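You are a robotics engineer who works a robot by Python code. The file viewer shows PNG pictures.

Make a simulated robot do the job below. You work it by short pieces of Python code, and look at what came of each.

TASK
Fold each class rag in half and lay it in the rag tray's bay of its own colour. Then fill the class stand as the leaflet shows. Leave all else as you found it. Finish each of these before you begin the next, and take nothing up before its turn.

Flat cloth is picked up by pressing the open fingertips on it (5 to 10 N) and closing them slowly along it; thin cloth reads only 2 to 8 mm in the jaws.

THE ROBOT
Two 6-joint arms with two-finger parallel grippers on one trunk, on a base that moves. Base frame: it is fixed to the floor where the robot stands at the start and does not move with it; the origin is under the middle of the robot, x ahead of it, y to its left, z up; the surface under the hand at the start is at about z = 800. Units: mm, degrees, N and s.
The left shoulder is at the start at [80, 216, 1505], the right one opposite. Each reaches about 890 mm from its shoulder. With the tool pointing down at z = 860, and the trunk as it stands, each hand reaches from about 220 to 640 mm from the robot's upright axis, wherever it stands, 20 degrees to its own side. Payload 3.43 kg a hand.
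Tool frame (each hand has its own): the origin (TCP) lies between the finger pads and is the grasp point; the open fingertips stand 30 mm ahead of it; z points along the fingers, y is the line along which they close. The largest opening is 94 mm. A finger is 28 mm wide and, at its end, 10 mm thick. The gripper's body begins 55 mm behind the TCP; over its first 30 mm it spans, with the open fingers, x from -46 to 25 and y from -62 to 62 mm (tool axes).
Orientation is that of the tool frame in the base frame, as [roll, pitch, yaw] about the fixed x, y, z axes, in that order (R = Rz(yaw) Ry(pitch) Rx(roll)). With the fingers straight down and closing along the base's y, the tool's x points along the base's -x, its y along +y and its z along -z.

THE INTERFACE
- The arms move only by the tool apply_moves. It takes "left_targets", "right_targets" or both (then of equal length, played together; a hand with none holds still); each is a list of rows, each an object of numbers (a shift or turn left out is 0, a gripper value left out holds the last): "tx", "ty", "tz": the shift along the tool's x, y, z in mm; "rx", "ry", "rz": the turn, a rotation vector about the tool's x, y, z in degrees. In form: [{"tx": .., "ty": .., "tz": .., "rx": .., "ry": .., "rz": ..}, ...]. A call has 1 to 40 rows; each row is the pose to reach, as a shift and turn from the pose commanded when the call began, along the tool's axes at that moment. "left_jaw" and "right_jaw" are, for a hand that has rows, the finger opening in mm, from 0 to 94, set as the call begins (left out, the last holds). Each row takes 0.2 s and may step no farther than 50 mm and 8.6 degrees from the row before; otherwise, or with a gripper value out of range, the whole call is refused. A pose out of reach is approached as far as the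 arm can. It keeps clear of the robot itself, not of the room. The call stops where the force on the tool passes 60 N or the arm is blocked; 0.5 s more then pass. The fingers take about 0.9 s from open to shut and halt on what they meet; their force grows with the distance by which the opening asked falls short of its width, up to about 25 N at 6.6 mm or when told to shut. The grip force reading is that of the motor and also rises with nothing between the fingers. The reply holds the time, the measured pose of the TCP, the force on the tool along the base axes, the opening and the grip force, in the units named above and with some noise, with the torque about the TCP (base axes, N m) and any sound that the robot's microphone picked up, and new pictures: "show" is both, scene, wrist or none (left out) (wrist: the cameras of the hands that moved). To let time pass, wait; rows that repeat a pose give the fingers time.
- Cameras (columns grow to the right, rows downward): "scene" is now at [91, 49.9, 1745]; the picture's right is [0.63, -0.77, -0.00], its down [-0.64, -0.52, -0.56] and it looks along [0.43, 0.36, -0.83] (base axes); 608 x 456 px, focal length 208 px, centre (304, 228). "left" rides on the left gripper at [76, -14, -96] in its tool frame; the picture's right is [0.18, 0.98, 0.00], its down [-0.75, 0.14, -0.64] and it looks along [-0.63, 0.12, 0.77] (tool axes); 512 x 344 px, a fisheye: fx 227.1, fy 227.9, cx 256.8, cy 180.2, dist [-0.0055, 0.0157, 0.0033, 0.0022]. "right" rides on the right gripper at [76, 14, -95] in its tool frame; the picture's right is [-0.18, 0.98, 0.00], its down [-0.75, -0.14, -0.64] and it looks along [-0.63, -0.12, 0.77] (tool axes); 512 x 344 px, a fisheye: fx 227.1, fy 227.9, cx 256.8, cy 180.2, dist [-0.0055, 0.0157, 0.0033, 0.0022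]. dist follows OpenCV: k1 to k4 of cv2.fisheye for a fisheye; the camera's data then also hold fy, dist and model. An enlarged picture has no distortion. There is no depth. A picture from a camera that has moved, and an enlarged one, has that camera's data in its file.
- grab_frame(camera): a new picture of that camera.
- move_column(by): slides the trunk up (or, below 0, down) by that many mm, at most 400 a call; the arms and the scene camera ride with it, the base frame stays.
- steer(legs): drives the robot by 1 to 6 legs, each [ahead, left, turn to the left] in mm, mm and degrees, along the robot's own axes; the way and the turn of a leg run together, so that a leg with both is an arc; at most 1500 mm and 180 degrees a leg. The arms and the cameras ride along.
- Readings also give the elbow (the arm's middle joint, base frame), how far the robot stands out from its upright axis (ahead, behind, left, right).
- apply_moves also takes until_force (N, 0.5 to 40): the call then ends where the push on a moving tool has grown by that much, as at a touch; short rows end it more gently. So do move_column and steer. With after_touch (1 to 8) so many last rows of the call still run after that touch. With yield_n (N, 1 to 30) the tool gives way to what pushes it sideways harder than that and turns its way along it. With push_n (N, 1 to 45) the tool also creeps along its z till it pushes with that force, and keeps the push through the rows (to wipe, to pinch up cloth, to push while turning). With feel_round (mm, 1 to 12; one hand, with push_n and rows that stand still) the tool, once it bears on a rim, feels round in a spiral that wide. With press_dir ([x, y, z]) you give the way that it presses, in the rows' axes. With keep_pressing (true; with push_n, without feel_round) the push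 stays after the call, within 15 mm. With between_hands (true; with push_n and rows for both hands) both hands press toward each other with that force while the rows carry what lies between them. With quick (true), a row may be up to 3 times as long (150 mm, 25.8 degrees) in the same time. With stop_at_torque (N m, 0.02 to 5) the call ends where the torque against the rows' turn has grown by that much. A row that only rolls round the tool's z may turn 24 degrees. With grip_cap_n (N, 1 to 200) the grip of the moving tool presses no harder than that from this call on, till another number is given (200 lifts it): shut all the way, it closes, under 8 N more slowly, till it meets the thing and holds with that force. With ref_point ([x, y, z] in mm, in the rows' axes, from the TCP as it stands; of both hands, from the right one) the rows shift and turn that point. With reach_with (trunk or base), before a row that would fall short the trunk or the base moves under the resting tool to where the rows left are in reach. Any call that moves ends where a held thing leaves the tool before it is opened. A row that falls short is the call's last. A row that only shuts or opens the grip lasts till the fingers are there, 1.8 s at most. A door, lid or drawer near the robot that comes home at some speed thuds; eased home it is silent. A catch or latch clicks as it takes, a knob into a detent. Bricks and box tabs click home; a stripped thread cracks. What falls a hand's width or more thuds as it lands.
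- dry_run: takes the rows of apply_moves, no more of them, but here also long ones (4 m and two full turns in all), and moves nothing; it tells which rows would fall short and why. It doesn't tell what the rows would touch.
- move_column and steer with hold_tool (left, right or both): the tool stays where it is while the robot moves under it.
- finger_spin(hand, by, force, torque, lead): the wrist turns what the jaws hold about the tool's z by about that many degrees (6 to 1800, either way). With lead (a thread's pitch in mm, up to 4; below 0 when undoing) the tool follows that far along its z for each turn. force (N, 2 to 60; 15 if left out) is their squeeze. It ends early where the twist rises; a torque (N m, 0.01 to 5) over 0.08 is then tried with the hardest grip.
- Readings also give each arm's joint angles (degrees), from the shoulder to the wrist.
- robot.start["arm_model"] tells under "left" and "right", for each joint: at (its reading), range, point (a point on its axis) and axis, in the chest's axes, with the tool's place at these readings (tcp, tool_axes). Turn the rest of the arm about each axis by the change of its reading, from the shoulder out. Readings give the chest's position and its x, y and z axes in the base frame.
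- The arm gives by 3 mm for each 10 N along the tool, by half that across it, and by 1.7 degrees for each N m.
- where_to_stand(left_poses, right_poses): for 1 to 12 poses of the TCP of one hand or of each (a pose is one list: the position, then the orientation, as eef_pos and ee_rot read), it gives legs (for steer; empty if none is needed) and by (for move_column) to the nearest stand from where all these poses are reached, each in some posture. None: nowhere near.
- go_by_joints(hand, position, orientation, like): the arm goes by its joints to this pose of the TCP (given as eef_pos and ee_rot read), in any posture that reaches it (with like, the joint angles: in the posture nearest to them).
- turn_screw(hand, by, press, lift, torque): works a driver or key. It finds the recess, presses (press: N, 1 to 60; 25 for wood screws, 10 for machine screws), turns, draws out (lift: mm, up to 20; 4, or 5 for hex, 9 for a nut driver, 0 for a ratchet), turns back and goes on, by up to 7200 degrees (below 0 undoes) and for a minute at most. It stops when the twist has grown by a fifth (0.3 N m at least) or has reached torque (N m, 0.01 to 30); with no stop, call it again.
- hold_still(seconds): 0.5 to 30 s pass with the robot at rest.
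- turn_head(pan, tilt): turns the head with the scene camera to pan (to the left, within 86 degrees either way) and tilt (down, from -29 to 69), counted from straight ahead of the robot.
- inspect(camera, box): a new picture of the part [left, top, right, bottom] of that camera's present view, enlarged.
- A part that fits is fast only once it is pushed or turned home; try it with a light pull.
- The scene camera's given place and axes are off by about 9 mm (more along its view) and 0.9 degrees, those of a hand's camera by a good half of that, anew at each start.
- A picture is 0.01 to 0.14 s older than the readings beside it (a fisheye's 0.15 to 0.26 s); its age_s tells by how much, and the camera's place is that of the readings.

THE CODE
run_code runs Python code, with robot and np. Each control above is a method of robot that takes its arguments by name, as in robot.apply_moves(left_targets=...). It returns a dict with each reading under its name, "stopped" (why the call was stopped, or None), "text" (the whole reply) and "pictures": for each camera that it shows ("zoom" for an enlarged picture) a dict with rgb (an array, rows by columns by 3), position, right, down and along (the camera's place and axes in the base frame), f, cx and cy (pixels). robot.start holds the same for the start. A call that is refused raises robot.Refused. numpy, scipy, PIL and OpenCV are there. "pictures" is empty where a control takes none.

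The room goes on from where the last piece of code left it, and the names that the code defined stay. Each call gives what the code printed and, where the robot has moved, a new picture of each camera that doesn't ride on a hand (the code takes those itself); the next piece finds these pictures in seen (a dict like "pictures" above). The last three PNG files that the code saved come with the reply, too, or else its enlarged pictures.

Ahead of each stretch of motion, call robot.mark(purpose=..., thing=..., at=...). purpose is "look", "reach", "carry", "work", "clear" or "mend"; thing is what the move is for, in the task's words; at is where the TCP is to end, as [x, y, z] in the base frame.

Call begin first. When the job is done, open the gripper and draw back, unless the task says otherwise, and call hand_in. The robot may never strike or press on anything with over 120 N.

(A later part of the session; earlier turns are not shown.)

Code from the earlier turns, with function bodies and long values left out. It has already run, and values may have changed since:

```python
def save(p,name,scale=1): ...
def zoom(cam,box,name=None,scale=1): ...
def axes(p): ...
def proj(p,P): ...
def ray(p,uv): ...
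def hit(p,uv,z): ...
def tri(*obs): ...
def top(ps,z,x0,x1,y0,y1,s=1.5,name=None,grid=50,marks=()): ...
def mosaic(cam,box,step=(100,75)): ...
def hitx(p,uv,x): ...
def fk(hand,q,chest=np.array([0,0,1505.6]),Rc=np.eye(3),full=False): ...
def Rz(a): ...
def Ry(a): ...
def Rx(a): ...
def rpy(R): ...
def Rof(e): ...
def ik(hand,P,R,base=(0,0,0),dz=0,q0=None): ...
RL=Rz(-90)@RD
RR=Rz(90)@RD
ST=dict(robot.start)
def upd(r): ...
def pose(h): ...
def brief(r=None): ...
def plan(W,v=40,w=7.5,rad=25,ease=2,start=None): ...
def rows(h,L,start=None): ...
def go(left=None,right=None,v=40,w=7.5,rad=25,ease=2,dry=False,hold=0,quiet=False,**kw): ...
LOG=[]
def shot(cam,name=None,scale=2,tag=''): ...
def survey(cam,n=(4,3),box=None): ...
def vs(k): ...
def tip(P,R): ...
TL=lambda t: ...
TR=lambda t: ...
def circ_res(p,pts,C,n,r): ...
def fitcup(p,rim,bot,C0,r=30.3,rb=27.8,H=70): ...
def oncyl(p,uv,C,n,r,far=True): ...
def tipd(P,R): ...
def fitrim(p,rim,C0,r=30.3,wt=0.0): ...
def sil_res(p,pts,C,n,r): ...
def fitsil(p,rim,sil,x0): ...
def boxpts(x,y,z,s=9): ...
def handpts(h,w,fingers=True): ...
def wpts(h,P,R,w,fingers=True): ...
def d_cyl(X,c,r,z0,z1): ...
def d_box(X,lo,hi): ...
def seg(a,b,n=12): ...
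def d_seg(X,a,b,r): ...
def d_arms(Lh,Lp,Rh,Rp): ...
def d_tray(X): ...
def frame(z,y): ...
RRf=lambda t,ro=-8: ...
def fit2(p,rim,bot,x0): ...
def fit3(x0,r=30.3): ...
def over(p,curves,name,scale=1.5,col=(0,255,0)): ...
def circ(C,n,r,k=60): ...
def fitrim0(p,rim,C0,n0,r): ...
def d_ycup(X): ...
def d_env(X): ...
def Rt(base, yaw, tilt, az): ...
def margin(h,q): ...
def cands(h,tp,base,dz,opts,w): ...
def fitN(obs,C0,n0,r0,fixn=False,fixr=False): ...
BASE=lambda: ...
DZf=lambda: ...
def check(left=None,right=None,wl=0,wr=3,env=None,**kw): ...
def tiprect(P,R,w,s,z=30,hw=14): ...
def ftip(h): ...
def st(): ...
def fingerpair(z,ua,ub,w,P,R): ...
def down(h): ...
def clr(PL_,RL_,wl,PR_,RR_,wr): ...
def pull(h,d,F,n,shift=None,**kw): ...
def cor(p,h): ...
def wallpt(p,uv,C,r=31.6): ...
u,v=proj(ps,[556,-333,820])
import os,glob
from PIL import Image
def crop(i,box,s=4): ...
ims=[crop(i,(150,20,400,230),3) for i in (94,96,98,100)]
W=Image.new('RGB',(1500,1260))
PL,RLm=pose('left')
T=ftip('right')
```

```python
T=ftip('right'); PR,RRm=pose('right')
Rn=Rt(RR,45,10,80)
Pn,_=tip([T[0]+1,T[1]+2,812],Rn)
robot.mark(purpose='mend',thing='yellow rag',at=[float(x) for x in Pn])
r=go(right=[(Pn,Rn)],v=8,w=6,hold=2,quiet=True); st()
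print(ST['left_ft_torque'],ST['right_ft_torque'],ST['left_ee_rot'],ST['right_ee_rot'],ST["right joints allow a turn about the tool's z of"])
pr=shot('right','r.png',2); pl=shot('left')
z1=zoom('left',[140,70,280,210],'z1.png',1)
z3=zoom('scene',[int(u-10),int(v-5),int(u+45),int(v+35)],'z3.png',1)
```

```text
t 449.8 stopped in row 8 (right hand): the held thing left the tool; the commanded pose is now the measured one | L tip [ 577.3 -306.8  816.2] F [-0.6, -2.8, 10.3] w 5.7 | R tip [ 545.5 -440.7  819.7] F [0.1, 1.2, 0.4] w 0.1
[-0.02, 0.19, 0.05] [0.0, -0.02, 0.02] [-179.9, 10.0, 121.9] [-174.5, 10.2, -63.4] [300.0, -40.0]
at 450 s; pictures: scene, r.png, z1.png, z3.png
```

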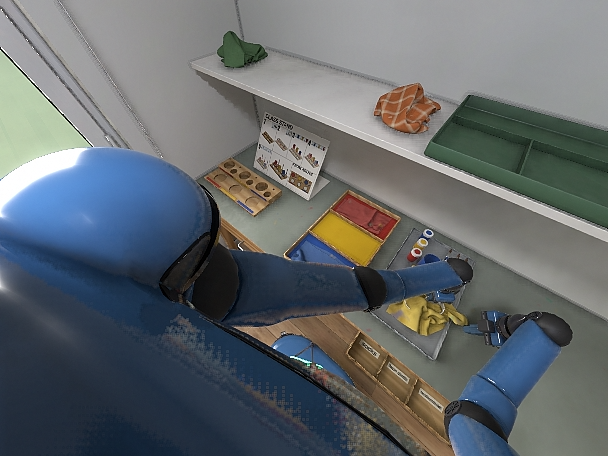

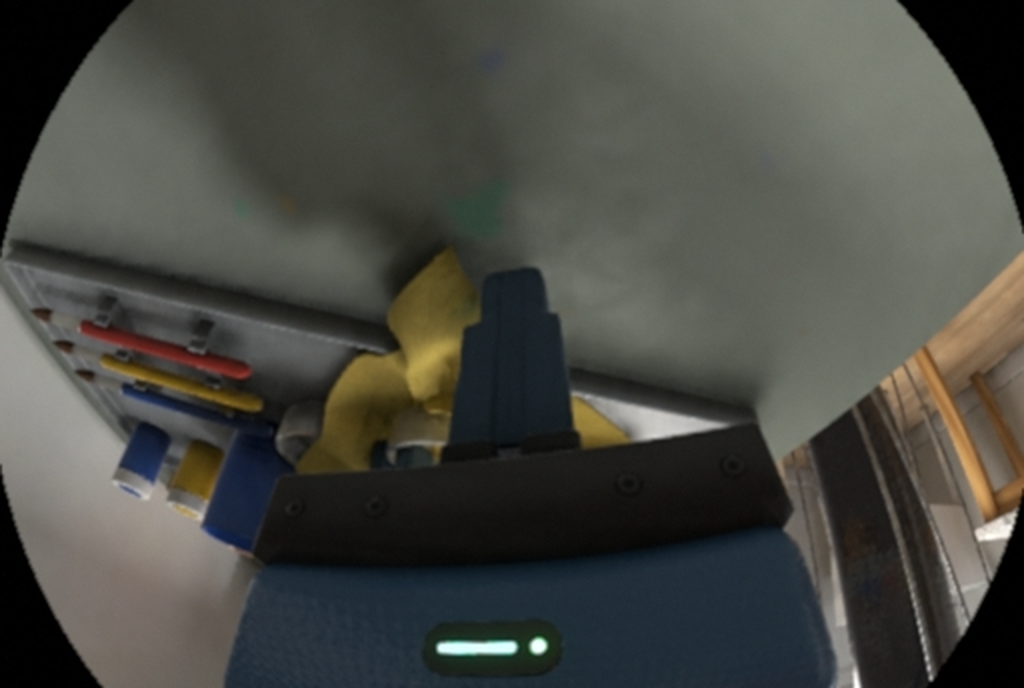

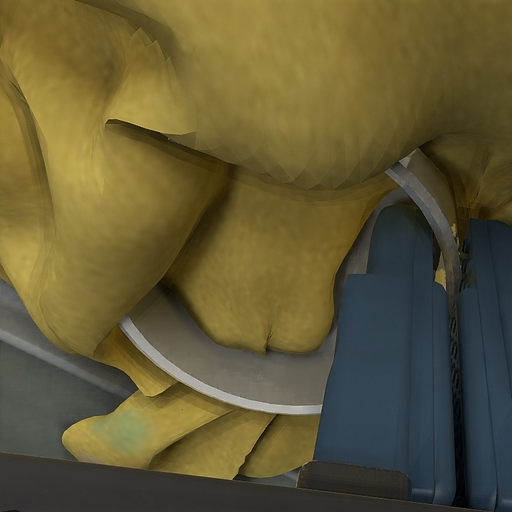

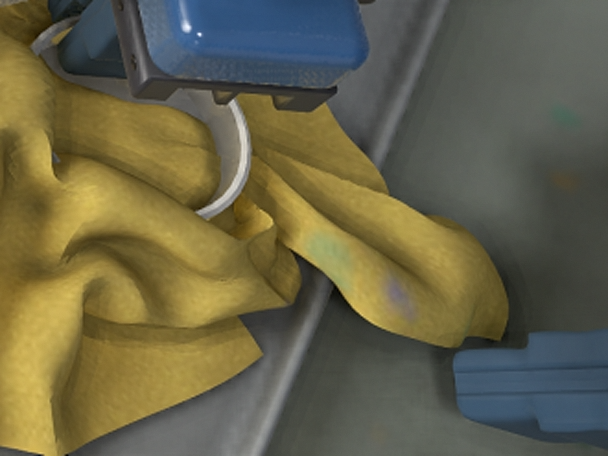

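```python
z1=zoom('left',[185,140,245,195],'z1.png',1)
z2=zoom('right',[170,170,250,240],'z2.png',1)
z3=zoom('scene',[int(u-12),int(v-8),int(u+18),int(v+16)],'z3.png',1)
```

```text
at 450 s; pictures: z1.png, z2.png, z3.png
```

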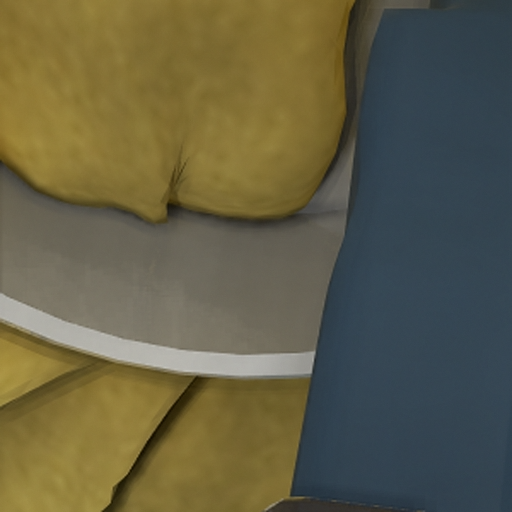

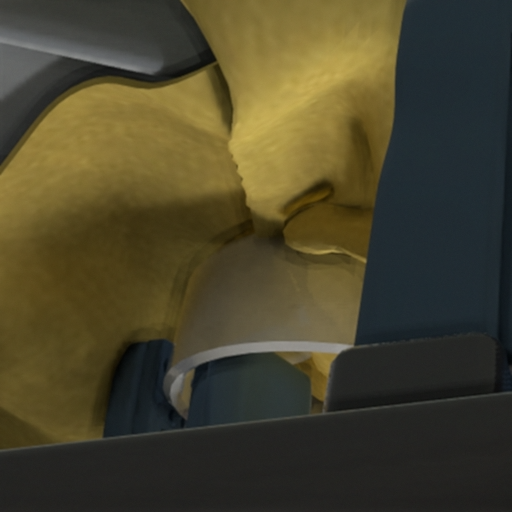

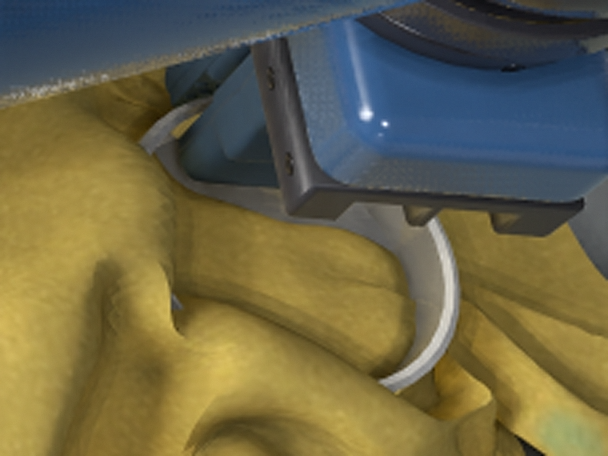

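```python
zl=zoom('left',[140,70,280,210]); zlc=cor(zl,'left')
rimL=np.array([[125,322],[160,358],[200,388],[245,405],[285,411],[315,409],[395,168],[425,195],[445,235]],float)
print(fitN([(zlc,rimL)],[549,-324,823],[0,0,1],32.8,fixr=True))
print(fitN([(zlc,rimL)],[549,-324,823],[0,0,1],32.8,fixr=True,fixn=True))
C=fitN([(zlc,rimL)],[549,-324,823],[0,0,1],32.8,fixr=True,fixn=True)[0]
print(wallpt(zlc,(266,350),C))
zr=zoom('right',[150,100,290,240],'z2.png'); zrc=cor(zr,'right')
zs=zoom('scene',[int(u-25),int(v-15),int(u+45),int(v+40)])
a=top(zrc,810,500,640,-450,-300,s=4,grid=20,marks=[(C[0],C[1],34)])
b=top(zs,810,500,640,-480,-330,s=4,grid=20)
W=Image.new('RGB',(1210,560)); W.paste(a,(0,0)); W.paste(b,(610,0)); W.save('t.png')
```

```text
(array([ 553.4, -324.1,  822.2]), array([ 1., 15., 99.]), np.float64(32.8), np.float64(0.54))
(array([ 550.5, -318. ,  831.3]), array([  0.,   0., 100.]), np.float64(32.8), np.float64(1.04))
(array([ 562.1, -347.4,  816.2]), -69)
at 450 s; pictures: z2.png, t.png
```

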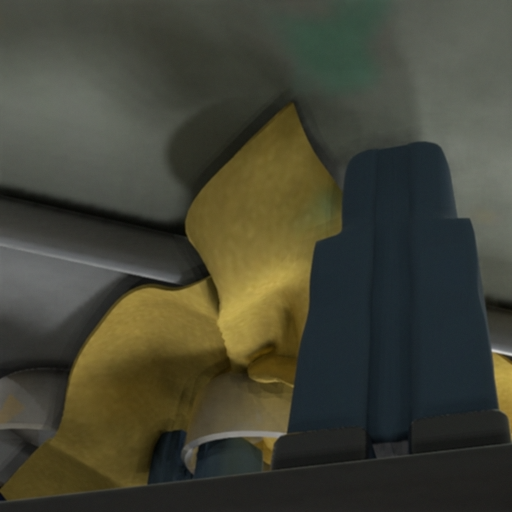

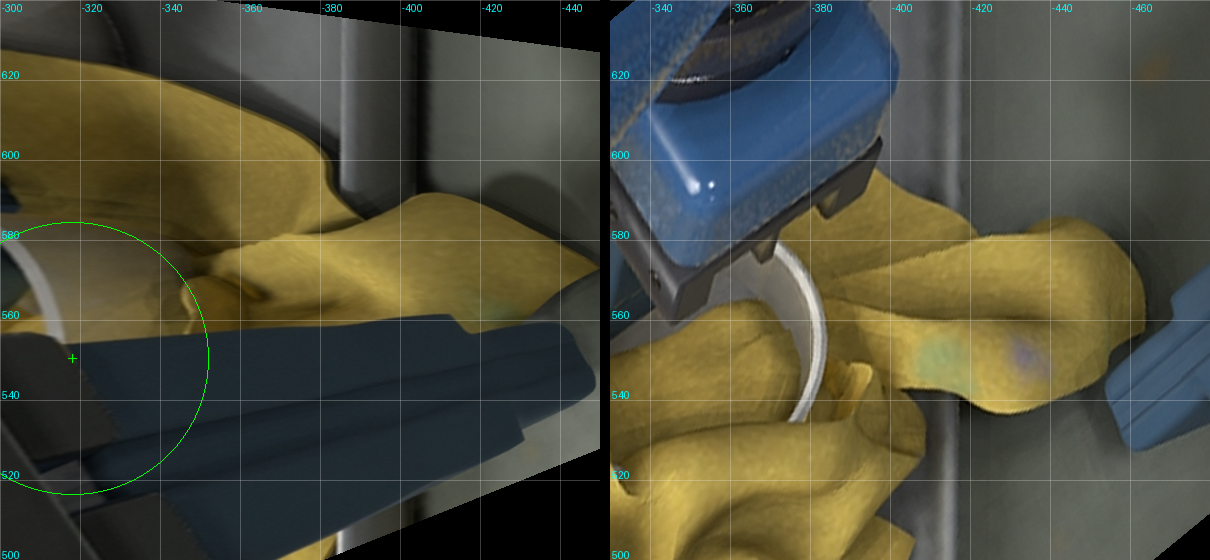

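```python
zr0=zrc
PL,RLm=pose('left')
Rp=Rt(RR,5,14,95)
for y_,z_ in((-405,850),(-395,812)):
    Pn,_=tip([567,y_,z_],Rp); print(clr(PL,RLm,6,Pn,Rp,64))
Pn,_=tip([567,-405,850],Rp)
robot.mark(purpose='mend',thing='yellow rag',at=[float(x) for x in Pn])
P0,R0=pose('right')
r=go(right=[(P0+[2,0,24],R0),(Pn,Rp)],v=20,right_jaw=64,quiet=True); st()
pr=shot('right','r.png',2)
zr=zoom('right',[180,110,330,240],'z2.png'); zrc=cor(zr,'right')
```

```text
{'ik': (0, 0), 'elbow': (36, 76), 'env': (28, 66), 'arms': 37, 'zmin': (814, 847)}
{'ik': (0, 0), 'elbow': (36, 70), 'env': (28, 51), 'arms': 23, 'zmin': (814, 809)}
t 451.9 None | L tip [ 578.3 -305.1  816.6] F [-0.3, -1.8, 10.4] w 5.7 | R tip [ 567.9 -405.2  849.6] F [-0.6, -0.1, 0.2] w 63.9
at 452 s; pictures: scene, r.png, z2.png
```

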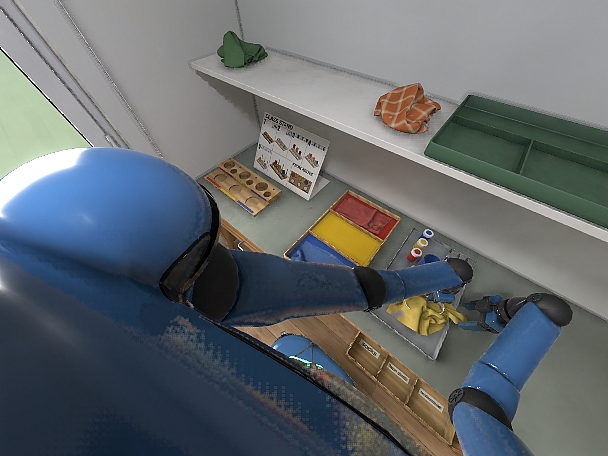

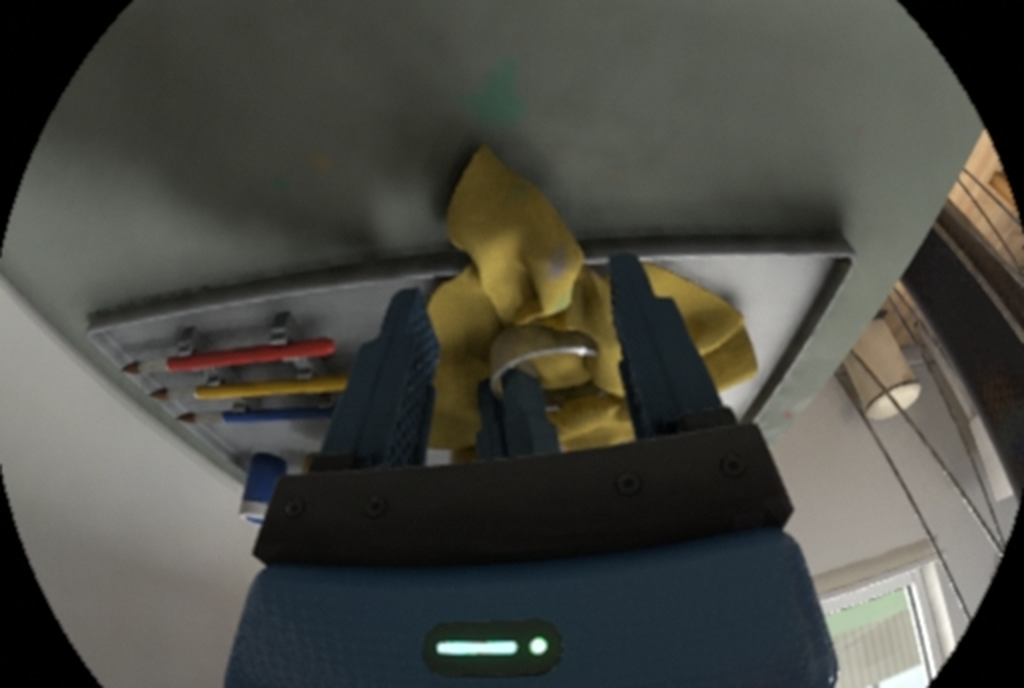

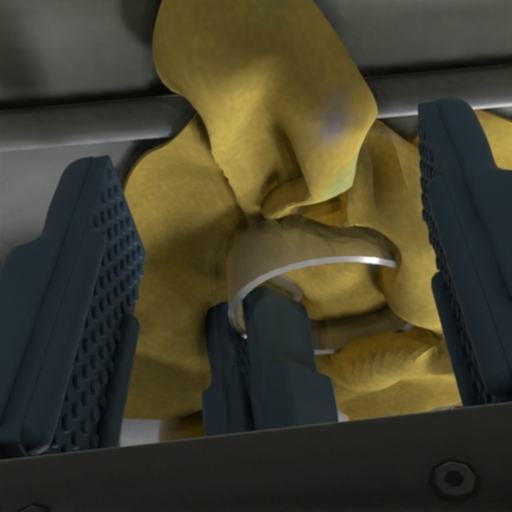

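```python
zz=zoom('right',[235,145,305,205],'z1.png'); zzc=cor(zz,'right')
zw=zoom('right',[205,60,315,170],'z2.png'); zwc=cor(zw,'right')
zl=zoom('left',[140,70,280,210],'z3.png'); zlc=cor(zl,'left')
```

```text
at 452 s; pictures: z1.png, z2.png, z3.png
```

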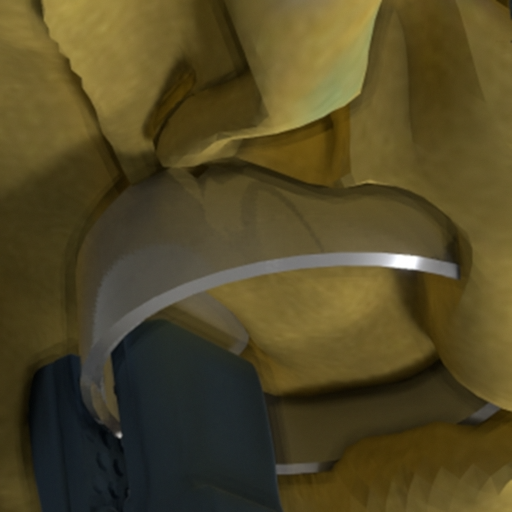

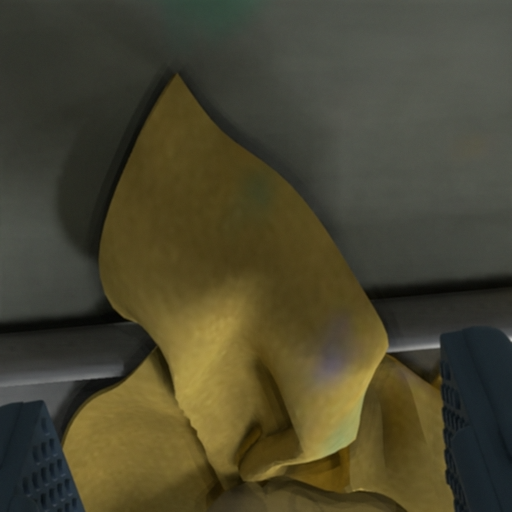

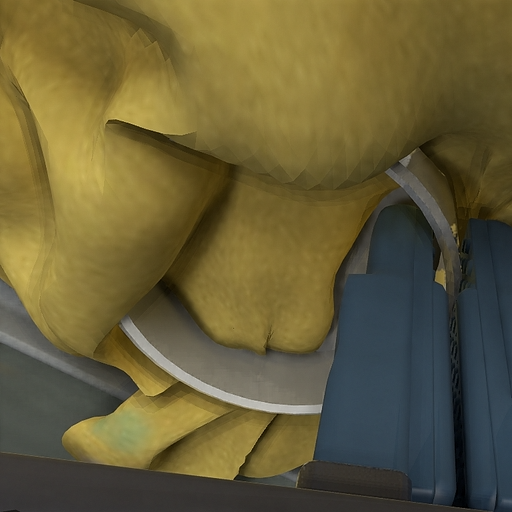

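```python
def T_(n,*o):
    X,e=tri(*[(p,np.array(uv,float)) for p,uv in o]); print(n,X.round(1),np.round(e,1)); return X
T_('corner',(zr0,(292,102)),(zwc,(177,73)))
T_('foldend',(zr0,(213,278)),(zwc,(160,348)))
T_('bend',(zr0,(187,228)),(zwc,(100,270)))
T_('U rr',(zr0,(238,368)),(zzc,(160,170)))
T_('U rl',(zlc,(266,350)),(zzc,(160,170)))
T_('green kink',(zlc,(65,440)),(zzc,(360,95)))
T_('green stain',(zlc,(120,432)),(zzc,(335,95)))
rimR=np.array([[455,270],[400,261],[320,260],[240,272],[170,297],[115,335],[90,380],[300,468],[490,410]],float)
rimL=np.array([[125,322],[160,358],[200,388],[245,405],[285,411],[315,409],[395,168],[425,195],[445,235]],float)
print(fitN([(zlc,rimL),(zzc,rimR)],[549,-324,823],[0,0,1],32.8))
print(fitN([(zzc,rimR)],[549,-324,823],[0,0,1],32.8,fixr=True))
zs=zoom('scene',[int(u-10),int(v-5),int(u+45),int(v+35)],'z3.png')
top(zwc,815,520,620,-450,-340,s=6,grid=10,name='t.png');
```

```text
corner [ 573.8 -445.4  804.1] [0.5 0.5]
foldend [ 583.  -404.5  820.9] [0.3 0.3]
bend [ 588.6 -428.   828.4] [0.6 0.6]
U rr [ 573.  -354.6  812.2] [0.8 0.8]
U rl [ 568.6 -353.5  809.7] [3.8 3.8]
green kink [ 543.4 -388.   832.1] [5.3 5.3]
green stain [ 549.1 -383.1  827.6] [1.7 1.7]
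(array([ 553.1, -321.7,  824.8]), array([-1., 12., 99.]), np.float64(32.4), np.float64(1.03))
(array([ 553.4, -314.9,  820.4]), array([-1., 10., 99.]), np.float64(32.8), np.float64(0.16))
at 452 s; pictures: z3.png, t.png
```

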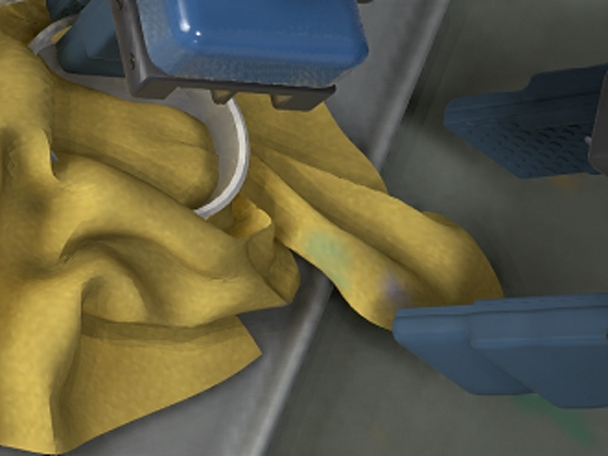

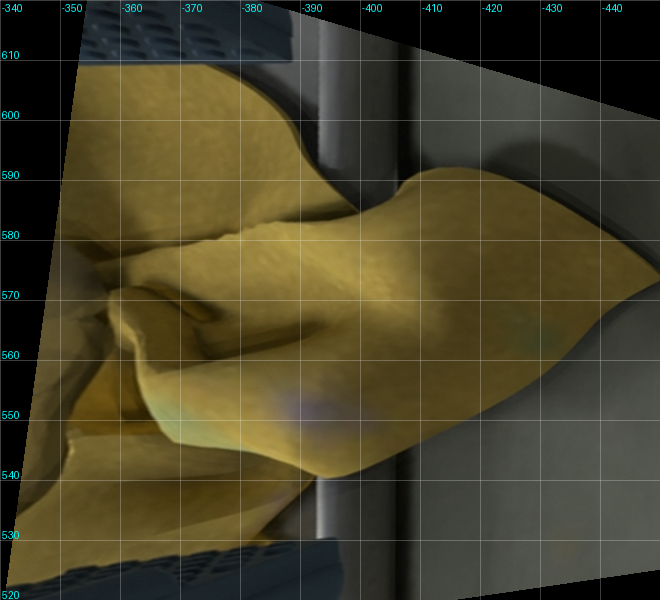

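```python
Rp=Rt(RR,3,12,93)
Pn,_=tip([566,-389,814.5],Rp)
print(clr(*pose('left'),6,Pn,Rp,50))
robot.mark(purpose='mend',thing='yellow rag',at=[float(x) for x in Pn])
P1,_=tip([566,-391,838],Rp)
r=go(right=[(P1,Rp),(Pn,Rp)],v=8,rad=8,right_jaw=50,until_force=4,quiet=True); st()
pr=shot('right'); zr=zoom('right',[180,90,330,220],'z2.png')
zs=zoom('scene',[int(u-10),int(v-5),int(u+45),int(v+35)],'z3.png')
```

```text
{'ik': (0, 0), 'elbow': (36, 72), 'env': (28, 54), 'arms': 15, 'zmin': (814, 812)}
t 454.4 stopped in row 8 (right hand): the force on the tool changed by as much as was asked; the commanded pose now lies on the row's line, as far along as the tool got | L tip [ 578.3 -304.8  816.6] F [0.5, -2.4, 9.8] w 5.7 | R tip [ 566.  -388.7  818.6] F [-0.4, 0.1, 0.4] w 49.9
at 454 s; pictures: scene, z2.png, z3.png
```

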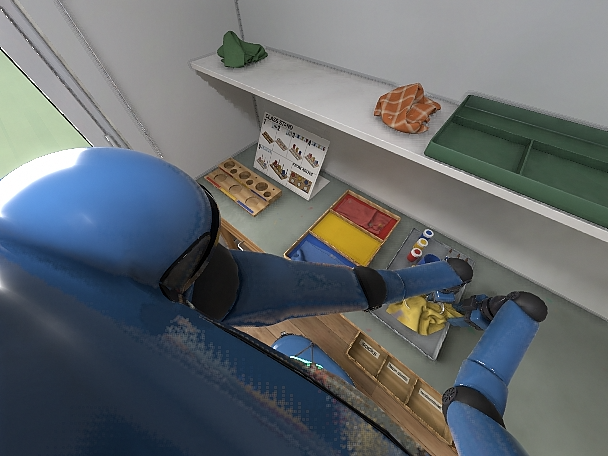

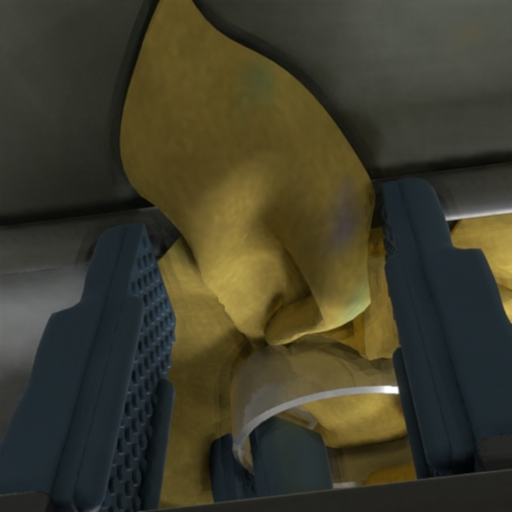

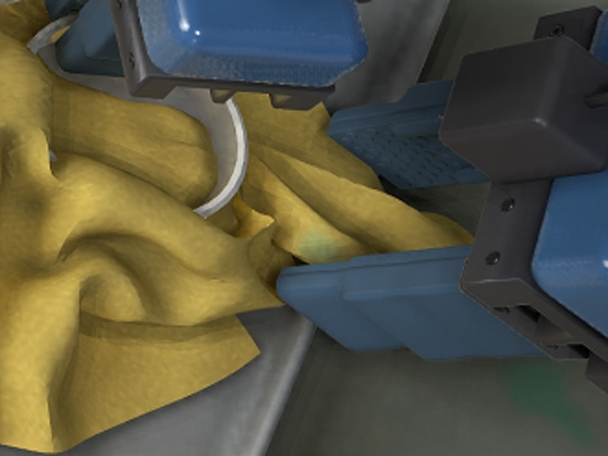

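```python
P,R=pose('right')
r=upd(robot.apply_moves(right_targets=rows('right',[(P+[0,0,-1.5],R)]*8),right_jaw=0,grip_cap_n=20)); st()
print(ST['right_grip_force'])
pr=shot('right'); zr=zoom('right',[180,90,330,220],'z2.png')
zs=zoom('scene',[int(u-10),int(v-5),int(u+45),int(v+35)],'z3.png')
zl=zoom('left',[140,100,280,240],'z1.png')
```

```text
t 456.1 None | L tip [ 578.2 -304.6  816.6] F [0.5, -1.8, 10.8] w 5.7 | R tip [ 567.1 -389.2  818.6] F [0.7, 0.2, 4.1] w 4.8
23.5
at 456 s; pictures: scene, z2.png, z3.png, z1.png
```

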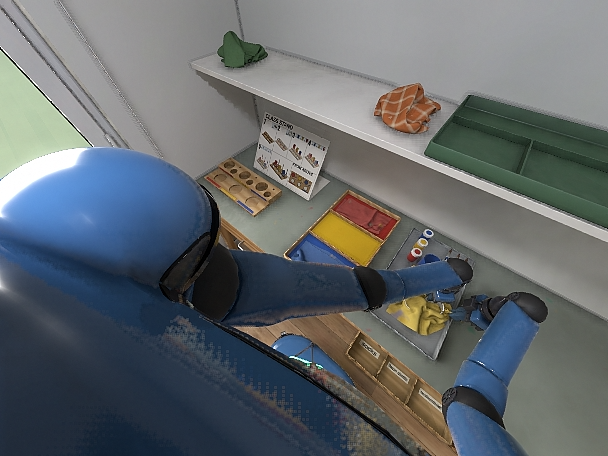

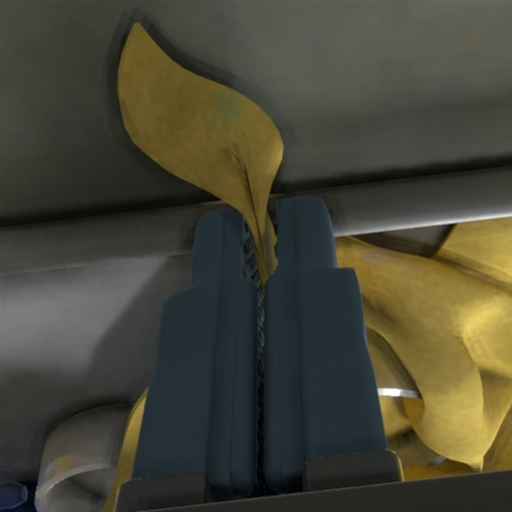

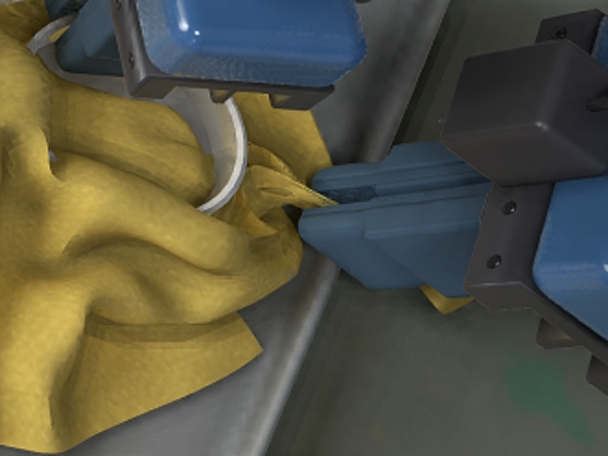

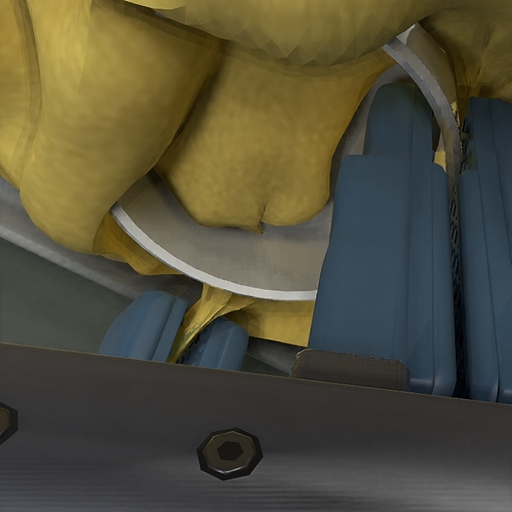

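```python
Cd=np.array([553,-321.]); aU=np.radians(-61); av=np.array([np.cos(aU),np.sin(aU),0]); Cd3=np.r_[Cd,0]
RPl=lambda t,az=82: Rt(RR,az-180,t,az)
RLp=lambda t: Rt(RL,29,t,-61)
print(RPl(65).round(2)); print(RLp(22).round(2))
PLp=tip(Cd3+18*av+[0,0,827],RLp(22))
for nm,Rr,pt in (('low',RPl(52),[571,-368,838]),('mid',RPl(62),[568,-352,855]),('hi',RPl(65),[566,-343,885]),('hi2',RPl(65),[566,-343,897])):
    print(nm,clr(PLp[0],PLp[1],20,*tip(pt,Rr),5))
print('now/low',clr(*pose('left'),6,*tip([571,-368,838],RPl(52)),5))
Rm=Rt(RR,-50,32,85)
check([pose('left')]*2,[tip([569,-381,832],Rm),tip([571,-370,838],RPl(52))],6,5);
go(right=[tip([569,-381,832],Rm),tip([571,-370,838],RPl(52))],dry=True);
```

```text
[[-1.   0.1  0.1]
 [ 0.1  0.4  0.9]
 [ 0.   0.9 -0.4]]
[[-0.5  0.9  0.2]
 [ 0.8  0.5 -0.3]
 [-0.4 -0.  -0.9]]
low {'ik': (0, 0), 'elbow': (54, 56), 'env': (19, 70), 'arms': 11, 'zmin': (822, 828)}
mid {'ik': (0, 0), 'elbow': (54, 52), 'env': (19, 73), 'arms': 3, 'zmin': (822, 840)}
hi {'ik': (0, 0), 'elbow': (54, 59), 'env': (19, 86), 'arms': 6, 'zmin': (822, 865)}
hi2 {'ik': (0, 0), 'elbow': (54, 62), 'env': (19, 93), 'arms': 4, 'zmin': (822, 877)}
now/low {'ik': (0, 0), 'elbow': (37, 56), 'env': (28, 70), 'arms': 35, 'zmin': (814, 828)}
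rows 17 min envL,envR,arms,-ikL,-ikR [28. 70. 18. -0. -0.] at [ 0 16  0  0  0]
dry 17 rows: every row is in reach
at 456 s; pictures: scene
```

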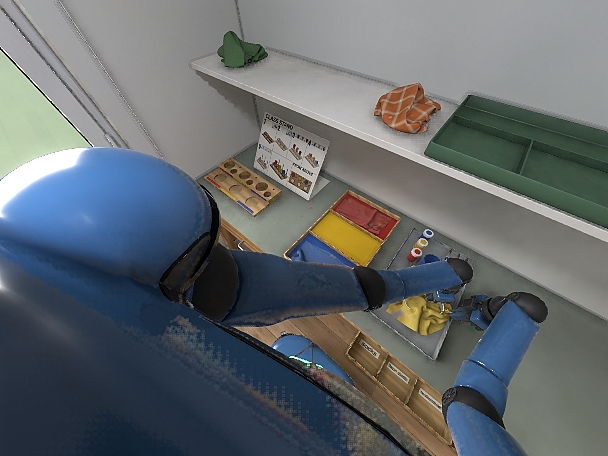

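```python
Pn=tip([571,-370,838],RPl(52))
robot.mark(purpose='mend',thing='yellow rag',at=[float(x) for x in Pn[0]])
r=go(right=[tip([569,-381,832],Rm),Pn],rad=8,quiet=True); st()
pr=shot('right','r.png',2)
zl=zoom('left',[140,100,280,240],'z1.png')
zs=zoom('scene',[int(u-20),int(v-15),int(u+35),int(v+25)],'z3.png')
```

```text
t 460.0 None | L tip [ 579.9 -305.4  816. ] F [2.8, -1.3, 10.3] w 5.9 | R tip [ 566.7 -369.7  832.9] F [-3.9, 1.4, -3.9] w 5.1
at 461 s; pictures: scene, r.png, z1.png, z3.png
```

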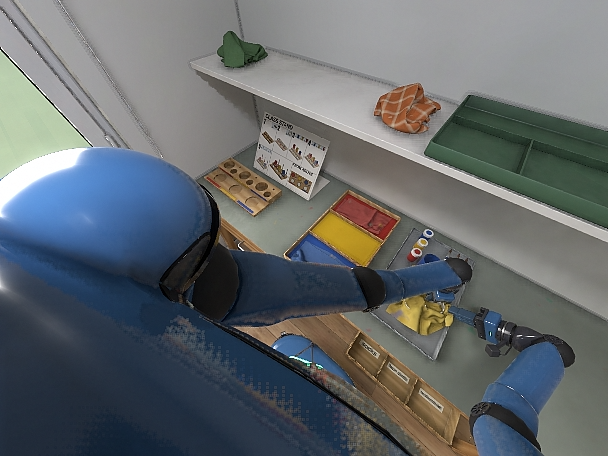

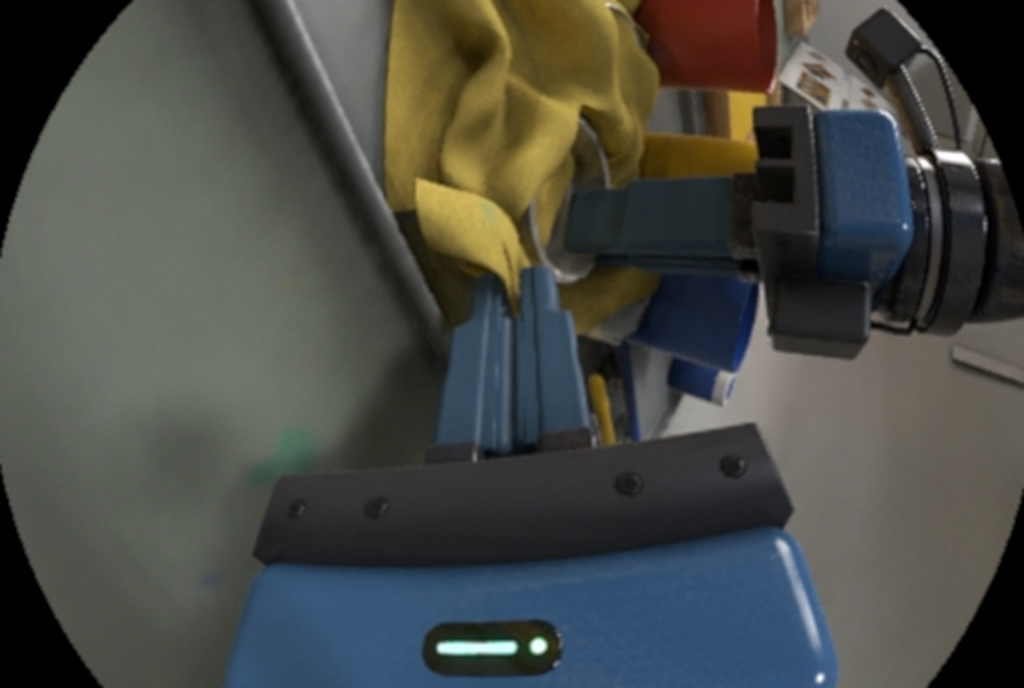

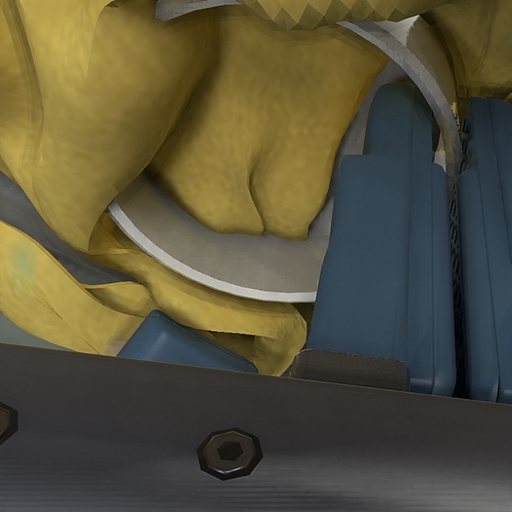

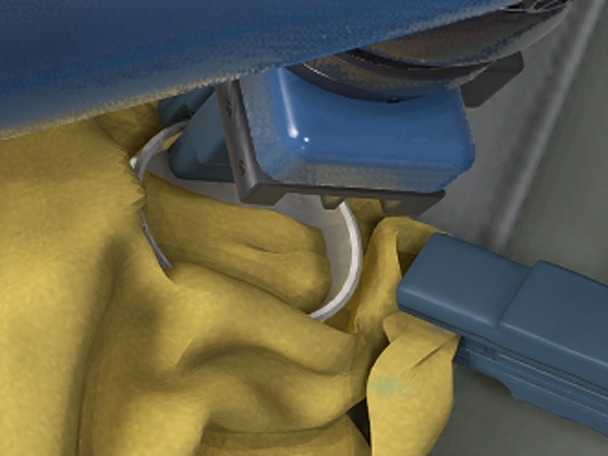

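```python
P,R=pose('right')
aU=np.radians(-73); av=np.array([np.cos(aU),np.sin(aU),0])
RLp=lambda t: Rt(RL,17,t,-73)
PLa=tip(Cd3+[1,0,0]+16*av+[0,0,842],RLp(22))
robot.mark(purpose='mend',thing='yellow rag',at=[float(x) for x in PLa[0]])
r=go(right=[(P+[-9,-1,-3],R)],v=5,quiet=True); st()
PL,RLm=pose('left')
up=(PL-24*RLm[:,2],RLm)
check([up,PLa],[pose('right')]*2,22,5,v=12,rad=8);
if r['stopped'] is None and np.linalg.norm(ST['right_wrist_force'])<3:
    upd(robot.apply_moves(left_targets=[{'tz':-2},{'tz':-3}],left_jaw=21)); st()
    r=go(left=[up,PLa],v=12,rad=8,quiet=True); st()
pl=shot('left','l.png',2)
zr=zoom('right',[200,40,330,170],'z2.png')
zs=zoom('scene',[int(u-20),int(v-15),int(u+35),int(v+25)],'z3.png')
```

```text
t 462.0 None | L tip [ 579.5 -305.5  815.9] F [1.9, -1.4, 11.1] w 5.9 | R tip [ 561.1 -370.4  832.5] F [-0.3, 1.0, -1.6] w 4.4
rows 7 min envL,envR,arms,-ikL,-ikR [26. 78. 10. -0. -0.] at [6 0 6 6 0]
t 463.0 None | L tip [ 576.4 -301.9  813.2] F [-0.3, 0.6, 0.6] w 20.8 | R tip [ 561.7 -370.3  832. ] F [0.4, 0.3, -1.2] w 4.4
t 464.8 None | L tip [ 559.4 -339.   843.6] F [0.1, -1.0, -0.2] w 20.9 | R tip [ 562.3 -369.9  831.4] F [0.0, 0.1, -1.0] w 4.4
at 465 s; pictures: scene, l.png, z2.png, z3.png
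```

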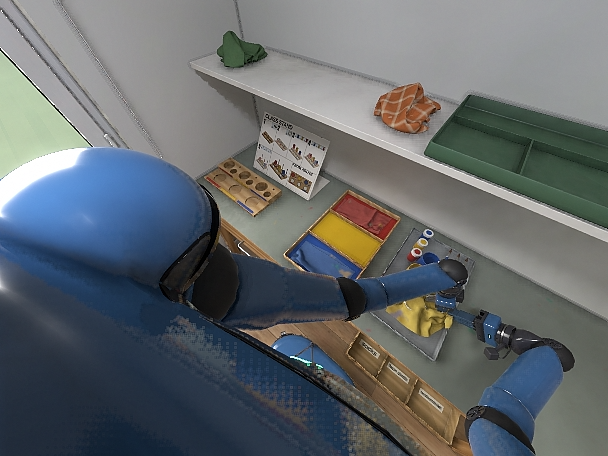

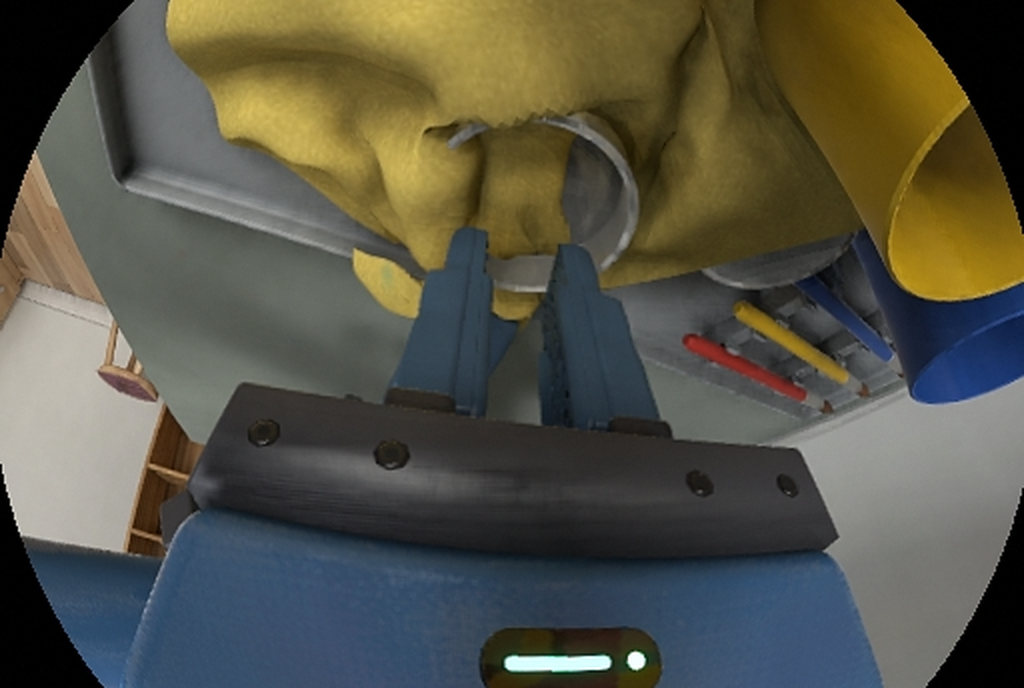

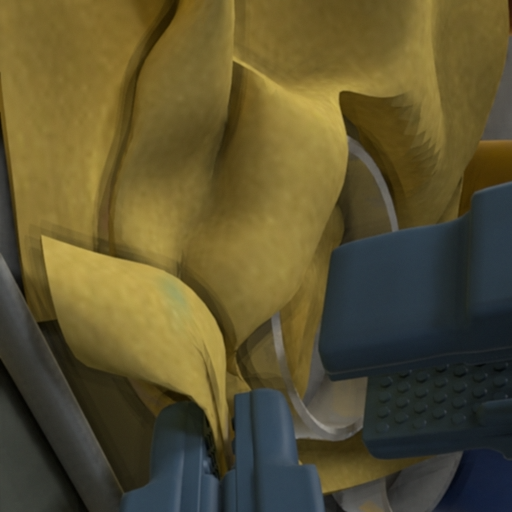

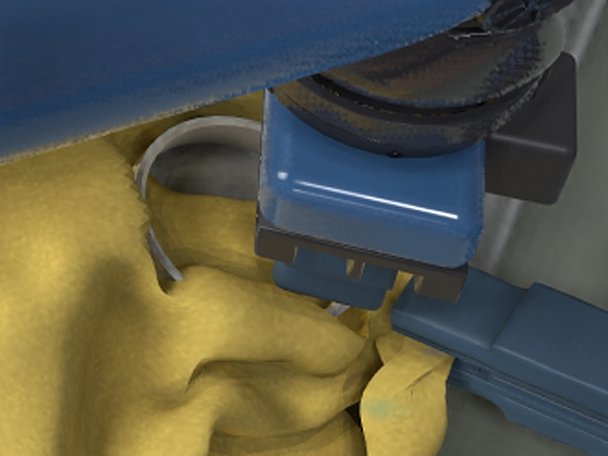

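```python
zl=zoom('left',[205,40,335,170],'z1.png'); zlc=cor(zl,'left')
zr=zoom('right',[240,50,330,160],'z2.png'); zrc=cor(zr,'right'); print(zr['rgb'].shape)
```

```text
(512, 512, 3)
at 465 s; pictures: z1.png, z2.png
```

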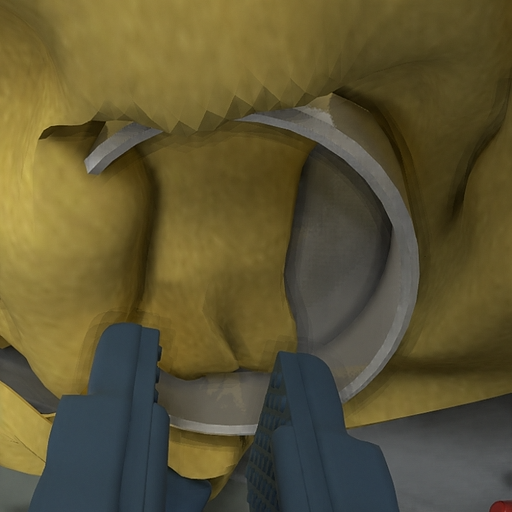

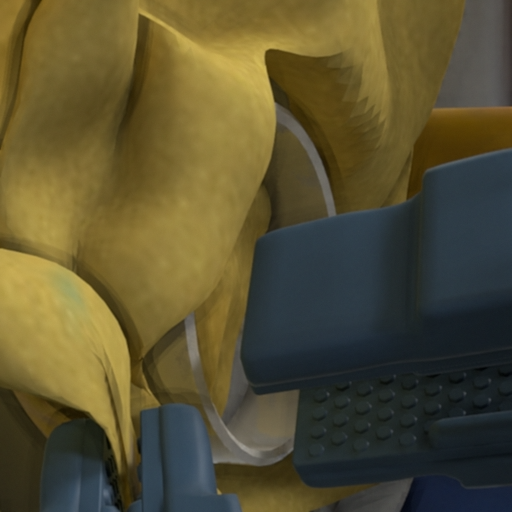

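```python
rimL=np.array([[92,165],[135,135],[255,114],[305,127],[355,157],[392,203],[407,260],[399,318],[372,370],[345,397],[245,430],[210,428],[175,421]],float)
rimR=np.array([[277,110],[305,140],[323,178],[331,212],[190,320],[197,370],[212,415],[235,448],[262,459],[290,447]],float)
np.set_printoptions(precision=1,suppress=True)
fL=fitN([(zlc,rimL)],[553,-321,823],[0,0,1],32.8,fixr=True); print(fL)
fR=fitN([(zrc,rimR)],[553,-321,823],[0,0,1],32.8,fixr=True); print(fR)
fB=fitN([(zlc,rimL),(zrc,rimR)],[553,-321,823],[0,0,1],32.8); print(fB)
print(wallpt(zlc,(237,370),fL[0]))
print('tips',hit(zlc,np.array([150,325.]),838),hit(zlc,np.array([285,353.]),838))
```

```text
(array([ 557.2, -326.3,  824.7]), array([-9., 14., 99.]), np.float64(32.8), np.float64(0.44))
(array([ 560.8, -315.7,  826.8]), array([-7., 14., 99.]), np.float64(32.8), np.float64(0.29))
(array([ 555.5, -321.6,  830.7]), array([-8., 14., 99.]), np.float64(31.2), np.float64(1.38))
(array([ 573.7, -353.2,  813.5]), -58)
tips [ 543.  -326.8  838. ] [ 566.6 -320.6  838. ]
at 465 s; pictures: none, as the robot has not moved
```

```python
PLa=tip([564,-342,838],RLp(22)); PLb=tip([564,-342,820],RLp(22))
print(clr(*PLb,21,*pose('right'),5))
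robot.mark(purpose='mend',thing='yellow rag',at=[float(x) for x in PLb[0]])
r=go(left=[PLa,PLb],v=3,rad=3,until_force=6,quiet=True); st()
zl=zoom('left',[205,60,335,190],'z1.png'); zlc=cor(zl,'left')
zr=zoom('right',[230,60,330,170],'z2.png'); zrc=cor(zr,'right')
```

```text
{'ik': (0, 0), 'elbow': (47, 57), 'env': (12, 77), 'arms': 6, 'zmin': (815, 822)}
t 467.2 stopped in row 9 (left hand): the force on the tool changed by as much as was asked; the commanded pose now lies on the row's line, as far along as the tool got | L tip [ 566.2 -341.5  830.5] F [0.4, -0.3, 1.8] w 20.8 | R tip [ 561.3 -370.2  830.4] F [0.2, -0.2, -1.2] w 4.4
at 467 s; pictures: scene, z1.png, z2.png
```

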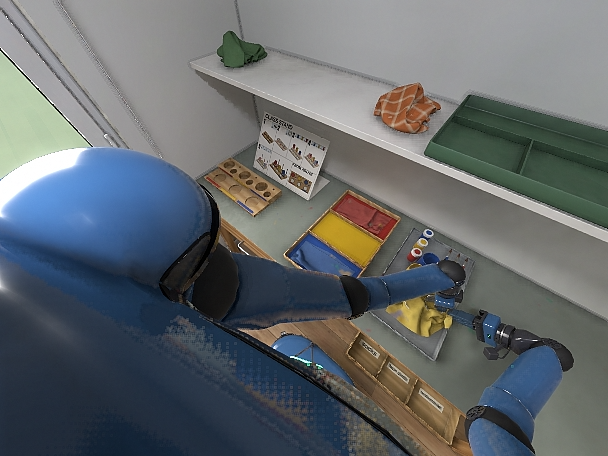

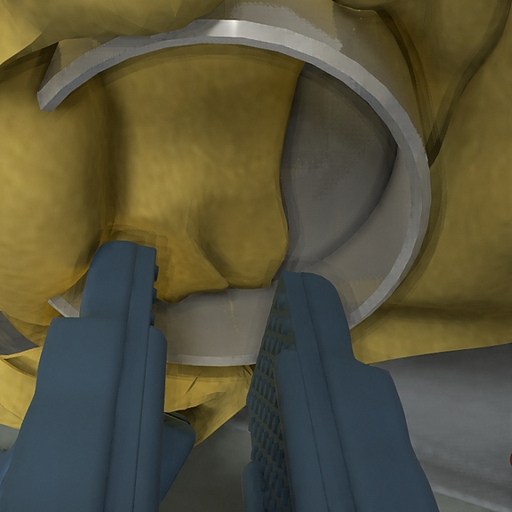

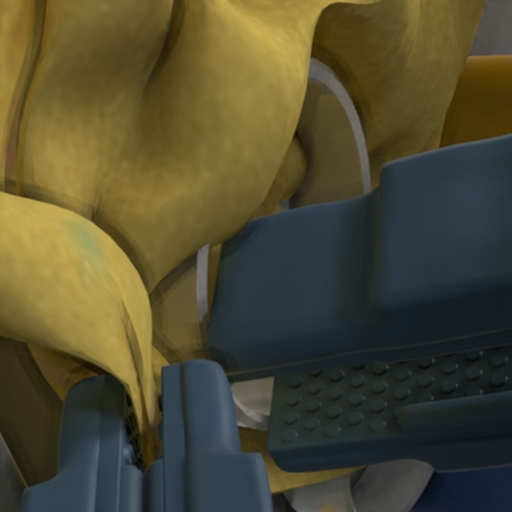

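```python
def stepL(dz):
    P,R=pose('left'); return (P+[0,0,dz],R)
robot.mark(purpose='mend',thing='yellow rag',at=[float(x) for x in tip([563,-352,880],RPl(65))[0]])
r=go(left=[stepL(-1.5)],v=2,quiet=True,hold=1); st()
Pn=tip([561,-361,847],RPl(60))
print(clr(*pose('left'),21,*Pn,5))
r=go(right=[Pn],v=4,w=3,hold=3,quiet=True); st(); print(ST.get('right_mean force'),ST.get('left_mean force'))
zl=zoom('left',[205,60,335,190],'z1.png'); zlc=cor(zl,'left')
zr=zoom('right',[190,50,330,190],'z2.png'); zrc=cor(zr,'right')
```

```text
t 468.1 None | L tip [ 564.6 -340.4  829.2] F [1.3, -1.7, 5.2] w 20.9 | R tip [ 560.9 -369.9  830.1] F [0.4, 0.8, -2.3] w 4.4
{'ik': (0, 0), 'elbow': (50, 53), 'env': (20, 80), 'arms': 3, 'zmin': (824, 836)}
t 469.9 None | L tip [ 567.6 -340.5  833.9] F [-1.8, 3.3, 13.4] w 21.0 | R tip [ 561.2 -361.2  844.6] F [0.0, -2.6, -9.9] w 5.9
[0.46, -2.18, -10.17] [-1.06, 3.23, 12.36]
at 470 s; pictures: scene, z1.png, z2.png
```

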